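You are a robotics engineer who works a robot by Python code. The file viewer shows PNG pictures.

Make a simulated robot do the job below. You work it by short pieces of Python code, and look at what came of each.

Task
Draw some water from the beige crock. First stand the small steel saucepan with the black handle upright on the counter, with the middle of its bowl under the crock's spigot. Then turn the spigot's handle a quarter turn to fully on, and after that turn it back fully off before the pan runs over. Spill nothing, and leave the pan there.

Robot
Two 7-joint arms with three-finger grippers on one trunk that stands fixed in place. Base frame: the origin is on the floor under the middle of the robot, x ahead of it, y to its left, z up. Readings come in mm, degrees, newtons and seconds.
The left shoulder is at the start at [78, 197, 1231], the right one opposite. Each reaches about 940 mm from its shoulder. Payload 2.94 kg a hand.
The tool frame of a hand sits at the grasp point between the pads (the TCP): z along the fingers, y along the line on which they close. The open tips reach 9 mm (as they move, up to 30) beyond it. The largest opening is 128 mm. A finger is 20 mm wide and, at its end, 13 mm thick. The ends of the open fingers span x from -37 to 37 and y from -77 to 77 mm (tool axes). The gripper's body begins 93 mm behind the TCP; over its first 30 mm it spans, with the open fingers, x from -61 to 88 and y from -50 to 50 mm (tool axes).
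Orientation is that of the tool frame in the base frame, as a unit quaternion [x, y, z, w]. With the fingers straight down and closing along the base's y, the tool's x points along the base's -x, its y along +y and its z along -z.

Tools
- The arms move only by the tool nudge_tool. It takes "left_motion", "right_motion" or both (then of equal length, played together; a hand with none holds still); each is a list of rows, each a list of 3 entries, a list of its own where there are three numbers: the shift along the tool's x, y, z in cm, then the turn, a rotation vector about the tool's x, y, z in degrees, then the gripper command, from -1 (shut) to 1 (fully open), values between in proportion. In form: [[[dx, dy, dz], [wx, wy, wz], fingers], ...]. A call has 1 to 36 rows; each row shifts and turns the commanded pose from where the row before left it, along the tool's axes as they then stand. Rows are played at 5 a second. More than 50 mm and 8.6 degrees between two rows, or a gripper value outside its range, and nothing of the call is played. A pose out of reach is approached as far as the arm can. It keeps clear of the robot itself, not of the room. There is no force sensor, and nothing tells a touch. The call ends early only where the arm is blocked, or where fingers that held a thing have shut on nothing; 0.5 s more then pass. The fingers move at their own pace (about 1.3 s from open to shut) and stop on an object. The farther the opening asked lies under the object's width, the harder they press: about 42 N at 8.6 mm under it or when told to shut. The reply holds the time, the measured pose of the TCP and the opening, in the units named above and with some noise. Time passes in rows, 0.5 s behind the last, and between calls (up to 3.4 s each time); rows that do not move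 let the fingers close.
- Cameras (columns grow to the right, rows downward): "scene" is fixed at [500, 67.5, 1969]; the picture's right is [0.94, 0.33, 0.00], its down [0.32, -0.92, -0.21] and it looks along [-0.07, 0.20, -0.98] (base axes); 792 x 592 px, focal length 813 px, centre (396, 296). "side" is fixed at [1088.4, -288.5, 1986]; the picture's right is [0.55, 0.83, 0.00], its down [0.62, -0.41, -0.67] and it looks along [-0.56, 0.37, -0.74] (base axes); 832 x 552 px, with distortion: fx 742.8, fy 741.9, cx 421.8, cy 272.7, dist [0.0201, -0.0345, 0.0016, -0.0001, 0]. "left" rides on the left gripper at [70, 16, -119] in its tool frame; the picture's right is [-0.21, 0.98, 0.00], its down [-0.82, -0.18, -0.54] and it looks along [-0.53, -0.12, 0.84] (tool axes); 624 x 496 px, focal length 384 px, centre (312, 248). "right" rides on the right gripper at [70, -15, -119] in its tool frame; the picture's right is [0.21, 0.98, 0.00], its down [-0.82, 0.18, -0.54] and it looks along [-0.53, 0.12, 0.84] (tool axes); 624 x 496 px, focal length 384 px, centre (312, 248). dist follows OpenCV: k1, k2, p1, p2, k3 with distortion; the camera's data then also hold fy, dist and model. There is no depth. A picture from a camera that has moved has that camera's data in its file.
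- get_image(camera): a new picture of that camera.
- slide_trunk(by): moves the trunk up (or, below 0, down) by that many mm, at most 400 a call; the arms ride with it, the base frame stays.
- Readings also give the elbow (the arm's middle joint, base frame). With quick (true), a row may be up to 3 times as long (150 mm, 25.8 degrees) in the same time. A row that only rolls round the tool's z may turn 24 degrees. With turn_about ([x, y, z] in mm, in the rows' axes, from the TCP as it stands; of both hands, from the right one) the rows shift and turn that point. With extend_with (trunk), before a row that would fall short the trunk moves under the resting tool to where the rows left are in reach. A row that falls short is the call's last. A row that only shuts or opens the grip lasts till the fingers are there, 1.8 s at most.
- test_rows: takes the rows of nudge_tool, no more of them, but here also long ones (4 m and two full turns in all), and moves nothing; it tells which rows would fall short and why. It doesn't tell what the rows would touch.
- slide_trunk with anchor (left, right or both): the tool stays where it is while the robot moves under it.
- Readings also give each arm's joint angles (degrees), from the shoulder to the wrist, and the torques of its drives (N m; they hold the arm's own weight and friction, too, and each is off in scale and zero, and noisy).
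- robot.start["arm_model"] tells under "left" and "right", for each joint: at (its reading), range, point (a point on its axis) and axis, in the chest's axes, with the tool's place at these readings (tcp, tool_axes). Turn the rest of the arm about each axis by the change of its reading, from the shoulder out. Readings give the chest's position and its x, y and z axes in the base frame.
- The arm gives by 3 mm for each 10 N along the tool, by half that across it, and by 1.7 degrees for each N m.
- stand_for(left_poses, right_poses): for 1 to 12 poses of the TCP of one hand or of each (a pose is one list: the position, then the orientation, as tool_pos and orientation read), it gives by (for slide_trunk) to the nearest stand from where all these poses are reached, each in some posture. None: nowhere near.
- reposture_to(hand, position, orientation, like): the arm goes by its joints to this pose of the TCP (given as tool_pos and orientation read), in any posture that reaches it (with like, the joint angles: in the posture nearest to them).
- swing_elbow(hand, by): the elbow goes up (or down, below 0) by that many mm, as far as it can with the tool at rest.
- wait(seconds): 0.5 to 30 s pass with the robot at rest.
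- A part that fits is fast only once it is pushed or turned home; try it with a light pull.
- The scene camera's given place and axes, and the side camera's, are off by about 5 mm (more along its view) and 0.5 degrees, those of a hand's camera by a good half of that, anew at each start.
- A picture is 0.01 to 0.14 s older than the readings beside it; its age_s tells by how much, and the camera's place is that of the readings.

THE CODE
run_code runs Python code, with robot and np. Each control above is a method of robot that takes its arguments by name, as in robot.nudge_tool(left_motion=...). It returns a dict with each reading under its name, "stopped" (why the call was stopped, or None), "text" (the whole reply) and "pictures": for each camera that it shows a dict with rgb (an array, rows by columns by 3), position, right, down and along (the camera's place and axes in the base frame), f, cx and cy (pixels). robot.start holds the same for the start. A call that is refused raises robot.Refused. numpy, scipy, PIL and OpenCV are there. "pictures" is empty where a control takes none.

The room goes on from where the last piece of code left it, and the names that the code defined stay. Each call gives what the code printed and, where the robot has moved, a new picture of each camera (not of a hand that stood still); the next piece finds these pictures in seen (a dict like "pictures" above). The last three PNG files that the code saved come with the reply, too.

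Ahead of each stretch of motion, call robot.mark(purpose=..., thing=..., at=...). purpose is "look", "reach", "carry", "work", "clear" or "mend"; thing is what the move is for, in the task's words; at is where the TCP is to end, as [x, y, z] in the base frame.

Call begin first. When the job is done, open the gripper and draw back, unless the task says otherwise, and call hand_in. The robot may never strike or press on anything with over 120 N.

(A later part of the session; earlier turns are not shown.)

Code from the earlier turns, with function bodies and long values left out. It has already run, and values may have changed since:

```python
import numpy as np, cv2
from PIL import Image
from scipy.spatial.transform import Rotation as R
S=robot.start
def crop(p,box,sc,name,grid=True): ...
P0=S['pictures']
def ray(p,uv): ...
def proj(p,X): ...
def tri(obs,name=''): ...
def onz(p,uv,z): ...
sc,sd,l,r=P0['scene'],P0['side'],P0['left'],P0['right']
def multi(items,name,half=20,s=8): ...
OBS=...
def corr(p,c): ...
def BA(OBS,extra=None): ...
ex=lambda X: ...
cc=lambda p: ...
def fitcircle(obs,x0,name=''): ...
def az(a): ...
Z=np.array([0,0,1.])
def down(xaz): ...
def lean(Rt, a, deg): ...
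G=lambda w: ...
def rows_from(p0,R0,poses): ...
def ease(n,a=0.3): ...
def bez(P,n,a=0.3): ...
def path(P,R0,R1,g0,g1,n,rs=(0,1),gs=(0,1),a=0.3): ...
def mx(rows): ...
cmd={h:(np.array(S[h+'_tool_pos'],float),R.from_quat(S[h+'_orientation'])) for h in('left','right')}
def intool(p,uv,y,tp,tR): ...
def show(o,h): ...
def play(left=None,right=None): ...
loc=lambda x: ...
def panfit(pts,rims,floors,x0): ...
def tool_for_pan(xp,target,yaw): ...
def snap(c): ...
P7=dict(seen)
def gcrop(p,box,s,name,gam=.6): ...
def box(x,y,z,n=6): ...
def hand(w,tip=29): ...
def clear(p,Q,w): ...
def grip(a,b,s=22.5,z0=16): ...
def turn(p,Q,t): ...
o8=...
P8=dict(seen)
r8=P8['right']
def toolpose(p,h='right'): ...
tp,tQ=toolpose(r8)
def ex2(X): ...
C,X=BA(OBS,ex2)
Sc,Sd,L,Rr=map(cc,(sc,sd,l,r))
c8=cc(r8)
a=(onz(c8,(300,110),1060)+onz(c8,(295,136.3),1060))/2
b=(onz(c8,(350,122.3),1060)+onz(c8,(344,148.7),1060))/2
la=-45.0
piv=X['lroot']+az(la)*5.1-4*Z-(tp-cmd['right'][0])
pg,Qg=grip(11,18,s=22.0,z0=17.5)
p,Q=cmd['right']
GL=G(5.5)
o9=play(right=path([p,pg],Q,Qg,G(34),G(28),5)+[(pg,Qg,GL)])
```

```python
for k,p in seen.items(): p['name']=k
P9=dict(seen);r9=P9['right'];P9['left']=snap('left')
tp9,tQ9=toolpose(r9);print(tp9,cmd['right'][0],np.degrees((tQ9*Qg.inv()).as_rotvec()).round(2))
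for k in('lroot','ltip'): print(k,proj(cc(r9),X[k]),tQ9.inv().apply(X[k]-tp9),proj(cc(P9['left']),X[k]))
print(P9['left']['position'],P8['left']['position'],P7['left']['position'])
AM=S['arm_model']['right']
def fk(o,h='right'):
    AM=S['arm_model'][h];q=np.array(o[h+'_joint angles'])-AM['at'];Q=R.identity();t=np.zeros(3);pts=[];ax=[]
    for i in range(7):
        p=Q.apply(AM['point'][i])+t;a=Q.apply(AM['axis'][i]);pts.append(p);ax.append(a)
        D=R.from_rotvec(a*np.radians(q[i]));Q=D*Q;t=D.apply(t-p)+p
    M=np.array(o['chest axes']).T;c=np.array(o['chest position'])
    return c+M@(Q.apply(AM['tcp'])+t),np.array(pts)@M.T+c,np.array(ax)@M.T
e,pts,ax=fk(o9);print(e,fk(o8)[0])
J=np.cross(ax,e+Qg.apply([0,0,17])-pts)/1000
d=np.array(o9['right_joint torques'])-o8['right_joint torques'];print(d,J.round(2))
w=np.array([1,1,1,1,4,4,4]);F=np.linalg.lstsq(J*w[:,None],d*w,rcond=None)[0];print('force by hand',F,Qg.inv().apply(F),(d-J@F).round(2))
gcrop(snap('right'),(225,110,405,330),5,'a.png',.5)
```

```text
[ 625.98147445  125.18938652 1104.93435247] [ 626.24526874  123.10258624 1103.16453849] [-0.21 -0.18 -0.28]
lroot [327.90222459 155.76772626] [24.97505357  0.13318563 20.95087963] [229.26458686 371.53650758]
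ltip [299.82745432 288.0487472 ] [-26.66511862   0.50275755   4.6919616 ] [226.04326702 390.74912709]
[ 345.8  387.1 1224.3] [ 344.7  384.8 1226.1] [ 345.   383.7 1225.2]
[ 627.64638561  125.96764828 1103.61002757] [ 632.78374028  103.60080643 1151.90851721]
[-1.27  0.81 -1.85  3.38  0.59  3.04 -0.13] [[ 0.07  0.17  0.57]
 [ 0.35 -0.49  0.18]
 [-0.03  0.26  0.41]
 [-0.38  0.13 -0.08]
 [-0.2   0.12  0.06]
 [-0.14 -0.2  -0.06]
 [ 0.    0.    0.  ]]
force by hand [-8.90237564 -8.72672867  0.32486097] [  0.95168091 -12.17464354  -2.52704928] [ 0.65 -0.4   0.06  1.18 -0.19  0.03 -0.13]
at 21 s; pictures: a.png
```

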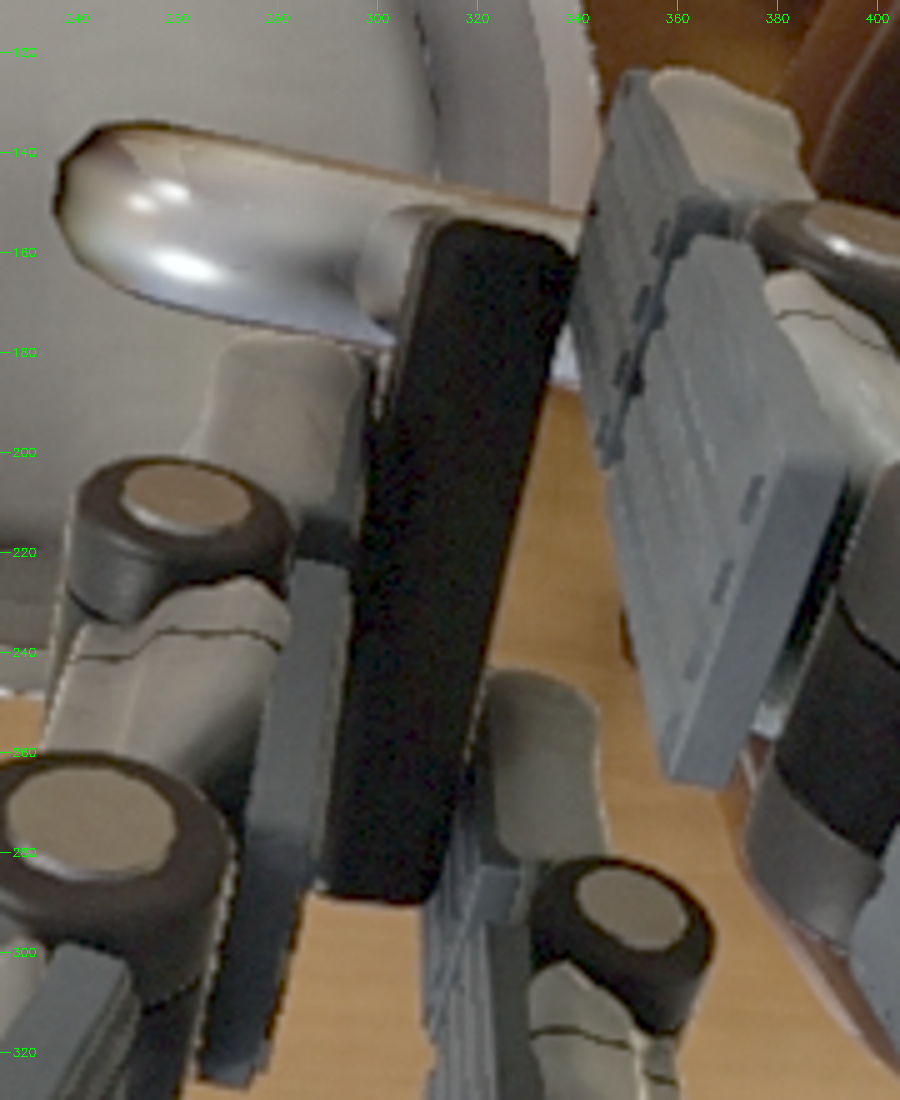

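```python
piv=np.array([610.9,145.2,piv[2]]);pg2=pg+1.6*az(45)
def arc(a0,a1,n,a=0.2): return [(*turn(pg2,Qg,a0+(a1-a0)*s),GL) for s in ease(n,a)]
def yaw(o): return -np.degrees((R.from_quat(o['right_orientation'])*Qg.inv()).as_rotvec())[2]
PC=np.array([595,128.7,0])
def wall(p,h0,h1):
    q=proj(cc(p),[PC+63*az(a)+(915+h)*Z for a in list(range(-90,-58,2))+list(range(-32,0,2)) for h in range(h0,h1,2)]).round().astype(int)
    return np.median(p['rgb'][q[:,1],q[:,0]].astype(float),0)+3
base=wall(P9['left'],20,32)/wall(P9['left'],46,58)
ON,OFF=arc(7,92,12),arc(92,-2,13)
m1,m2=mx(rows_from(*turn(pg2,Qg,7),ON)),mx(rows_from(*turn(pg2,Qg,92),OFF));print(m1,m2);assert m1[1]<8.55 and m2[1]<8.55
robot.mark(purpose='work',thing="spigot's handle",at=ON[-1][0].tolist())
o10=play(right=arc(0,7,2));print('yaw',yaw(o10))
state='probe'
if o10['stopped'] is None and yaw(o10)>5.5 and o10['right_gripper_width']<14.8 and abs(o10['right_joint torques'][6]+0.1)<0.8:
    o11=play(right=ON);print('yaw',yaw(o11));state='on'
    PON={c:snap(c) for c in('left','right')}
    ch=wall(PON['left'],20,32)/wall(PON['left'],46,58)/base;print('wall change',ch)
    if np.abs(np.log(ch)).max()>0.35 or abs(np.log(ch[2]/ch[0]))>0.2:
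        robot.mark(purpose='work',thing="spigot's handle",at=OFF[-1][0].tolist())
        o12=play(right=OFF);state='off'
    gcrop(PON['left'],(140,170,320,430),4,'a.png');gcrop(PON['right'],(100,0,500,350),3,'b.png',.7)
print(state)
```

```text
(np.float64(3.9), np.float64(8.3), 12) (np.float64(3.9), np.float64(8.5), 13)
right (np.float64(1.6), np.float64(3.5), 2)
t 21.7 stopped None right [624.8, 123.0, 1103.0] w 13.6 j [121.9, 40.0, -82.3, 75.0, -64.6, 72.1, -71.2] tq [21.47, 8.34, 11.43, -2.13, 0.73, 1.6, -0.05] chest [44.6, 1.4, 1242.1]
 err [ 0.1  0.6 -0.2] [ 0.01 -0.23  0.26]
yaw 6.7397727879121785
right (np.float64(3.9), np.float64(8.3), 12)
t 24.4 stopped None right [591.7, 129.3, 1103.2] w 13.6 j [122.1, 37.6, -77.3, 96.0, -98.7, 81.8, 40.5] tq [20.13, 6.8, 13.87, -0.78, 1.15, 1.73, 0.4] chest [45.4, 0.5, 1241.5]
 err [ 2.3 -0.2  0. ] [ 0.39 -0.09  1.41]
yaw 90.58921207769242
wall change [1.00173913 1.05882353 0.86363636]
on
at 24 s; pictures: scene, right, side, a.png, b.png
```

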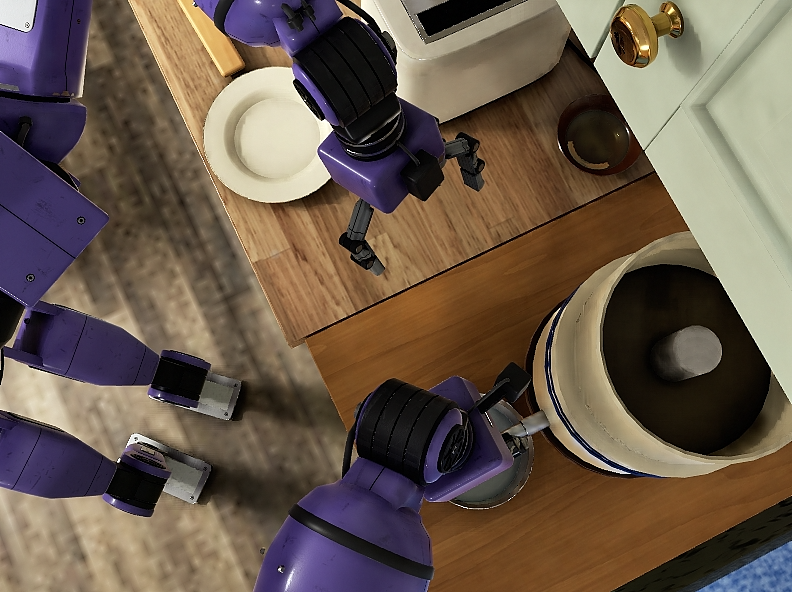

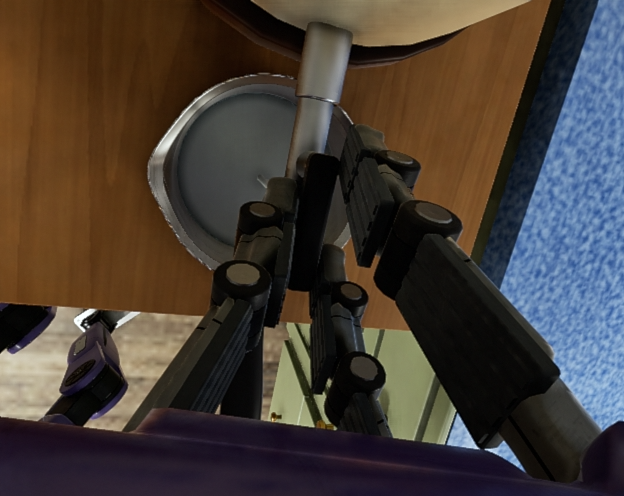

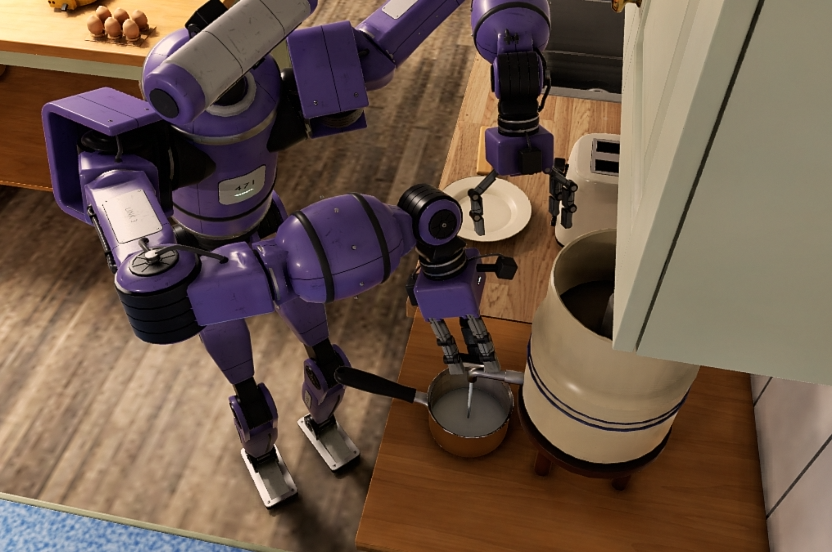

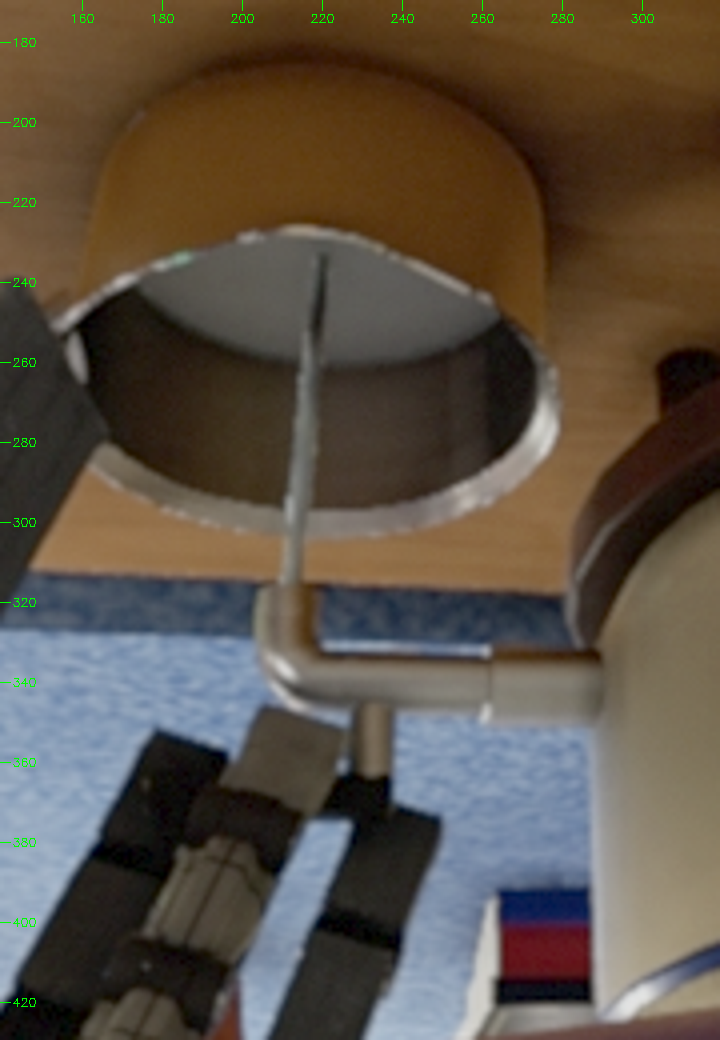

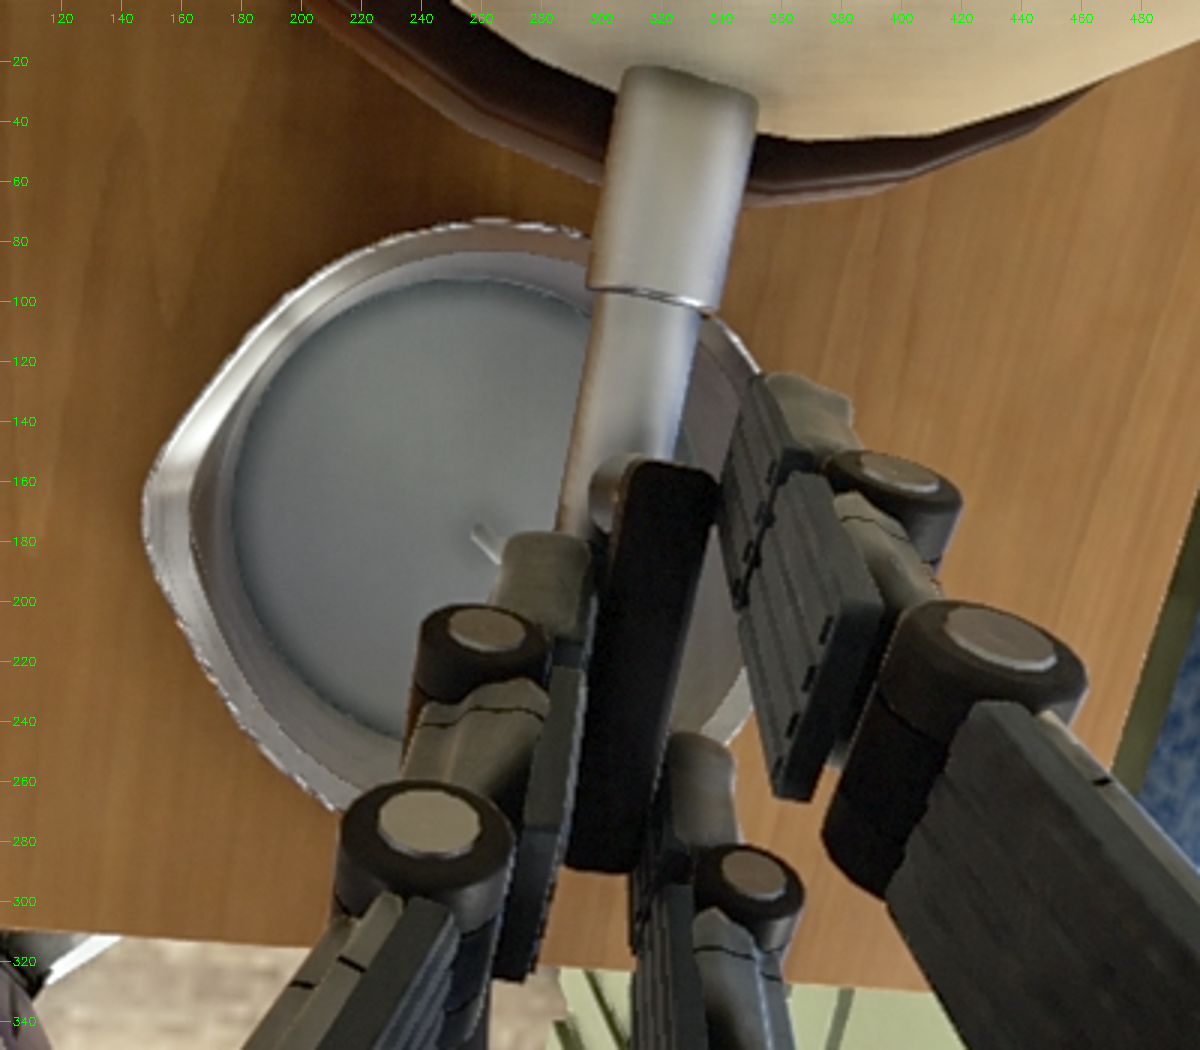

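```python
from scipy.ndimage import map_coordinates,gaussian_filter1d
def level(p):
    hs=np.arange(-8,54,.5);im=p['rgb'][:,:,2].astype(float);c=cc(p);pr=0
    for a in range(-30,-8,2):
        q=proj(c,[PC+63*az(a)+(915+h)*Z for h in hs]);pr=pr+map_coordinates(im,[q[:,1],q[:,0]],order=1)
    return hs[np.argmin(gaussian_filter1d(pr,2,order=1))]
try:
    h0=level(P9['left']);h=level(snap('left'))-h0;print('empty',h0,'at on',level(PON['left'])-h0,'now',h)
    for i in range(4):
        if h>=20: break
        w=robot.wait(seconds=1.0);h=level(snap('left'))-h0;print(w['t'],h,yaw(w))
except Exception as e: print('err',e)
robot.mark(purpose='work',thing="spigot's handle",at=OFF[-1][0].tolist())
o12=play(right=OFF);print('yaw',yaw(o12))
PF={c:snap(c) for c in('left','right')};print('level',level(PF['left'])-h0)
gcrop(PF['left'],(140,170,320,430),4,'a.png');gcrop(PF['right'],(225,110,405,330),5,'b.png',.5)
```

```text
empty 1.5 at on 3.0 now 3.5
25.4 5.5 90.58921207769242
26.4 8.5 90.69280948899159
27.4 10.5 90.67538626852298
28.4 12.5 90.77907208131391
right (np.float64(3.9), np.float64(8.5), 13)
t 31.3 stopped None right [627.7, 126.3, 1102.9] w 13.6 j [113.1, 35.2, -65.7, 69.8, -75.1, 84.5, -77.3] tq [23.8, 9.36, 13.84, -0.15, -0.38, -0.24, -0.75] chest [42.5, -0.8, 1241.4]
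 err [-0.4  1.5 -0.3] [ 0.02  0.58 -1.49]
yaw -0.5094900110526552
level 16.5
at 31 s; pictures: scene, right, side, a.png, b.png
```

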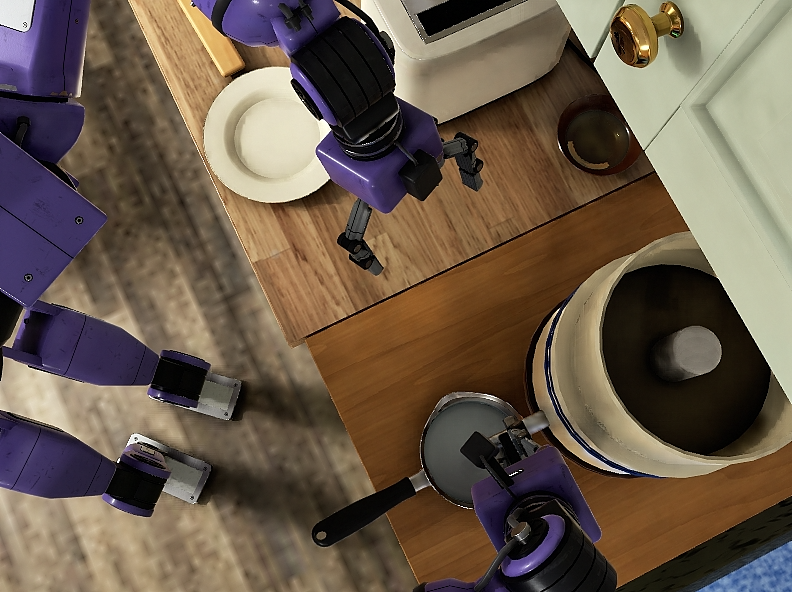

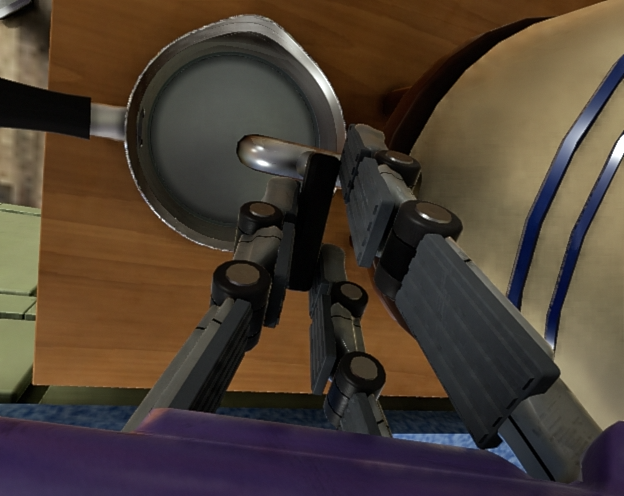

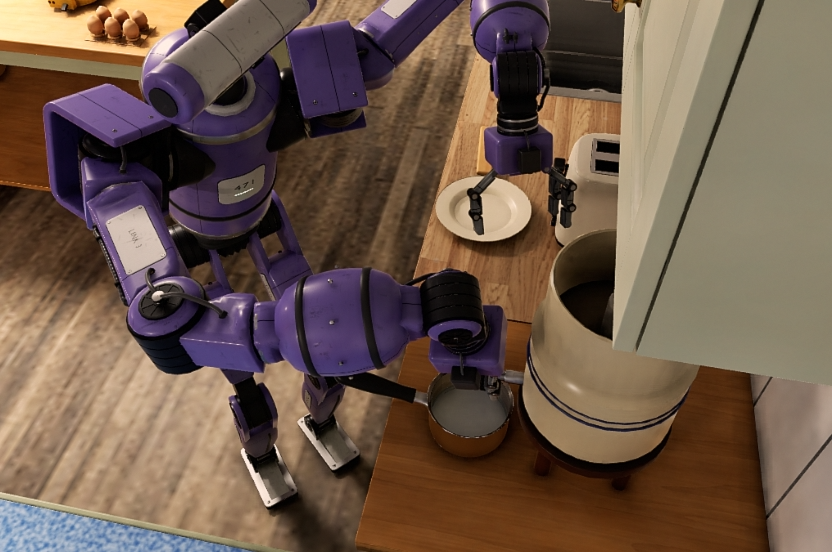

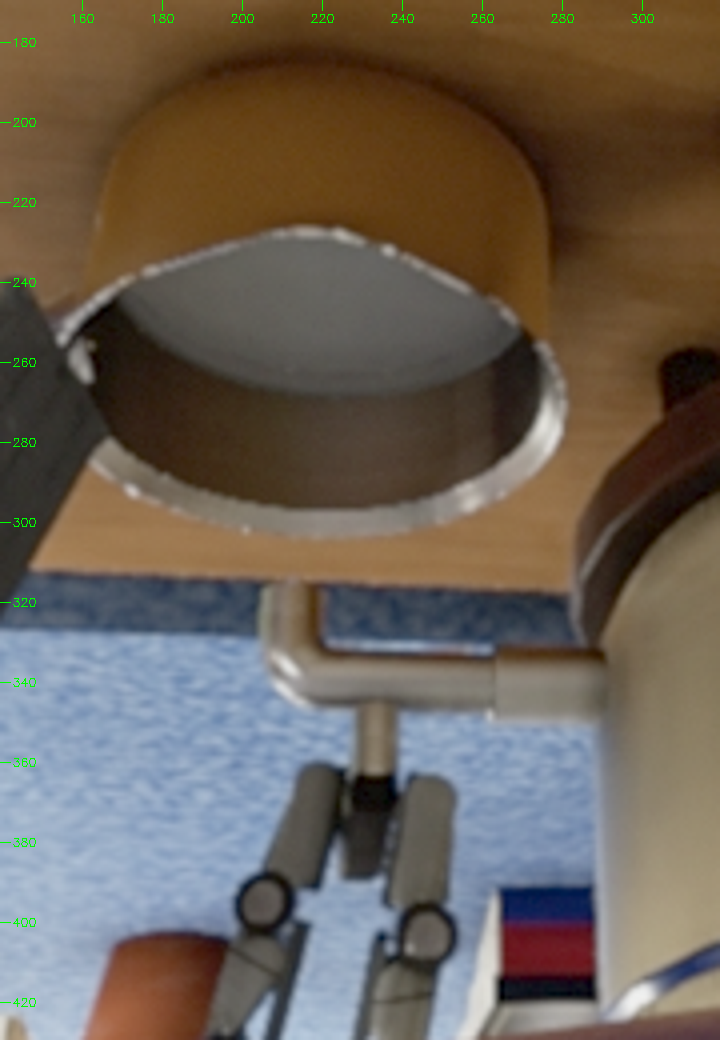

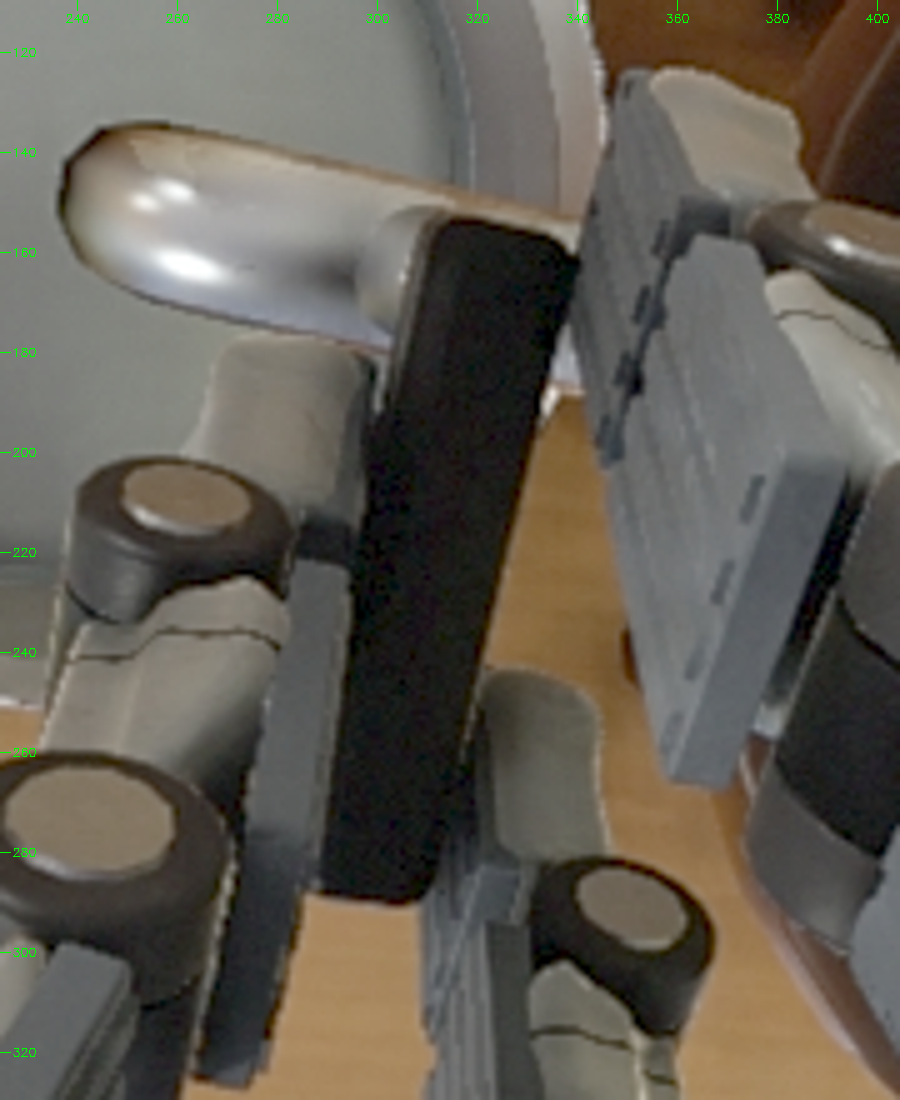

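```python
p,Q=cmd['right'];zt=Q.apply(Z)
end=np.array([520,-35,1240.])
ps=path([p,p-70*zt,p-115*zt,end],Q,Q,G(34),1,10,gs=(0.4,0.95))
print([round(min(clear(b,q,(g+1)*64).values())) for b,q,g in ps])
ps=[(p,Q,G(34))]+ps
t=robot.test_rows(right_motion=rows_from(*cmd['right'],ps))['text'];print(t)
if t=='every row is in reach':
    robot.mark(purpose='clear',thing="spigot's handle",at=end.tolist())
    o13=play(right=ps)
    PE={c:snap(c) for c in('left','scene','side')};print('level',level(PE['left'])-h0)
    def pair(a,b,box,s,name): Image.fromarray(np.hstack([np.array(Image.fromarray(x['rgb']).crop(box).resize(((box[2]-box[0])*s,(box[3]-box[1])*s),Image.BICUBIC)) for x in(a,b)])).save(name)
    pair(P7['scene'],PE['scene'],(410,380,560,520),4,'a.png');pair(P7['left'],PE['left'],(150,175,305,400),4,'b.png')
    for p in(P7['scene'],PE['scene']):
        m=(p['rgb'][428:474,495:527].astype(int).max(2)<24).astype(np.uint8);m=cv2.morphologyEx(m,cv2.MORPH_OPEN,np.ones((4,4),np.uint8))
        v,u=np.nonzero(m[12:38]);print('lever slope',np.degrees(np.arctan(np.polyfit(v,u,1)[0])).round(2),u.mean().round(2))
```

```text
[12, 16, 25, 44, 66, 92, 114, 138, 156, 165]
every row is in reach
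right (np.float64(33.3), np.float64(0.0), 11)
t 34.3 stopped None right [521.8, -36.1, 1241.8] w 128.0 j [115.5, 63.8, -55.6, 98.2, -61.0, 94.9, -70.2] tq [18.74, 5.59, 13.93, -3.96, 0.51, -0.72, -0.1] chest [43.4, 0.3, 1241.2]
 err [ 1.8 -1.1  1.8] [-0.24 -0.14 -0.31]
level 16.5
lever slope 26.87 18.09
lever slope 26.9 17.19
at 34 s; pictures: scene, right, side, a.png, b.png
```

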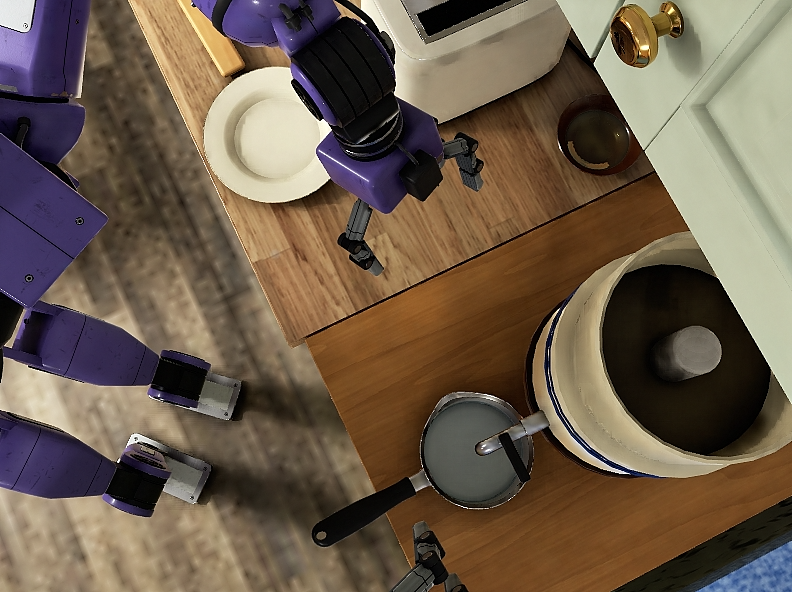

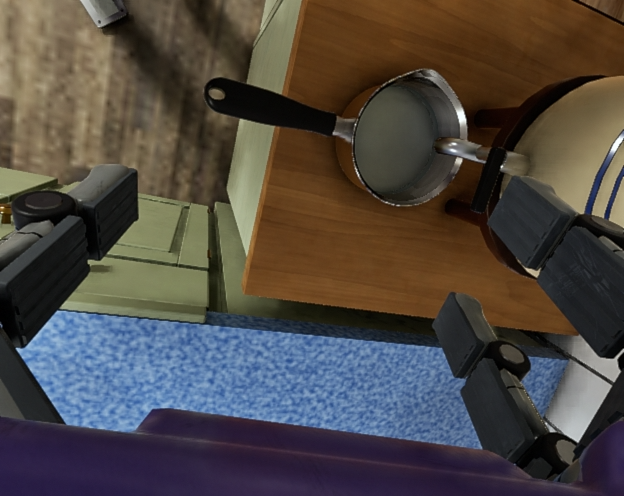

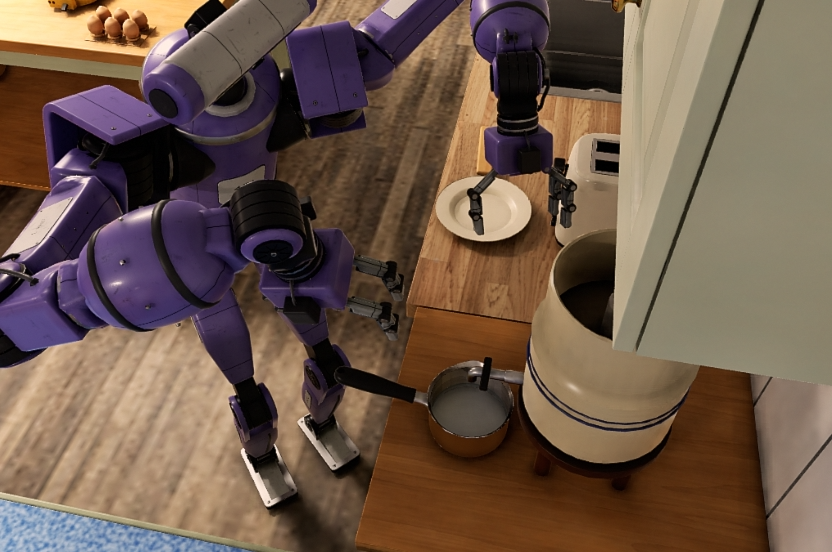

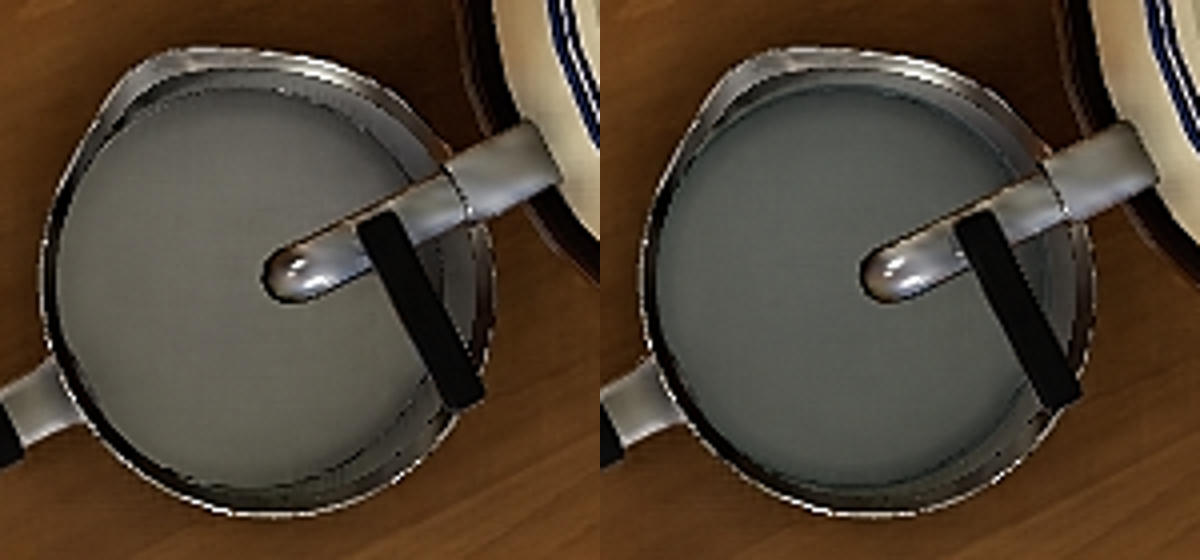

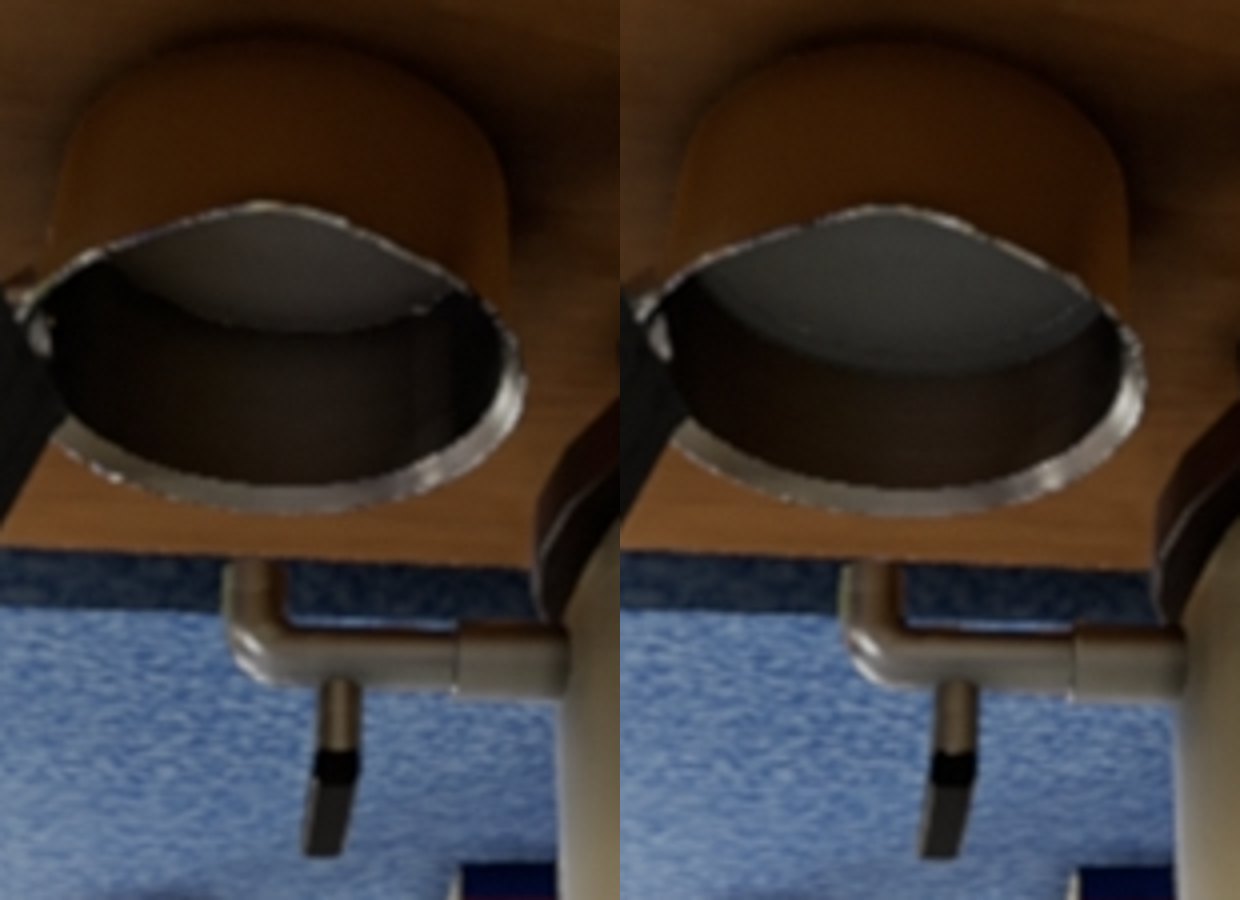

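Request:
hand_in()

```text
Handed in.
```

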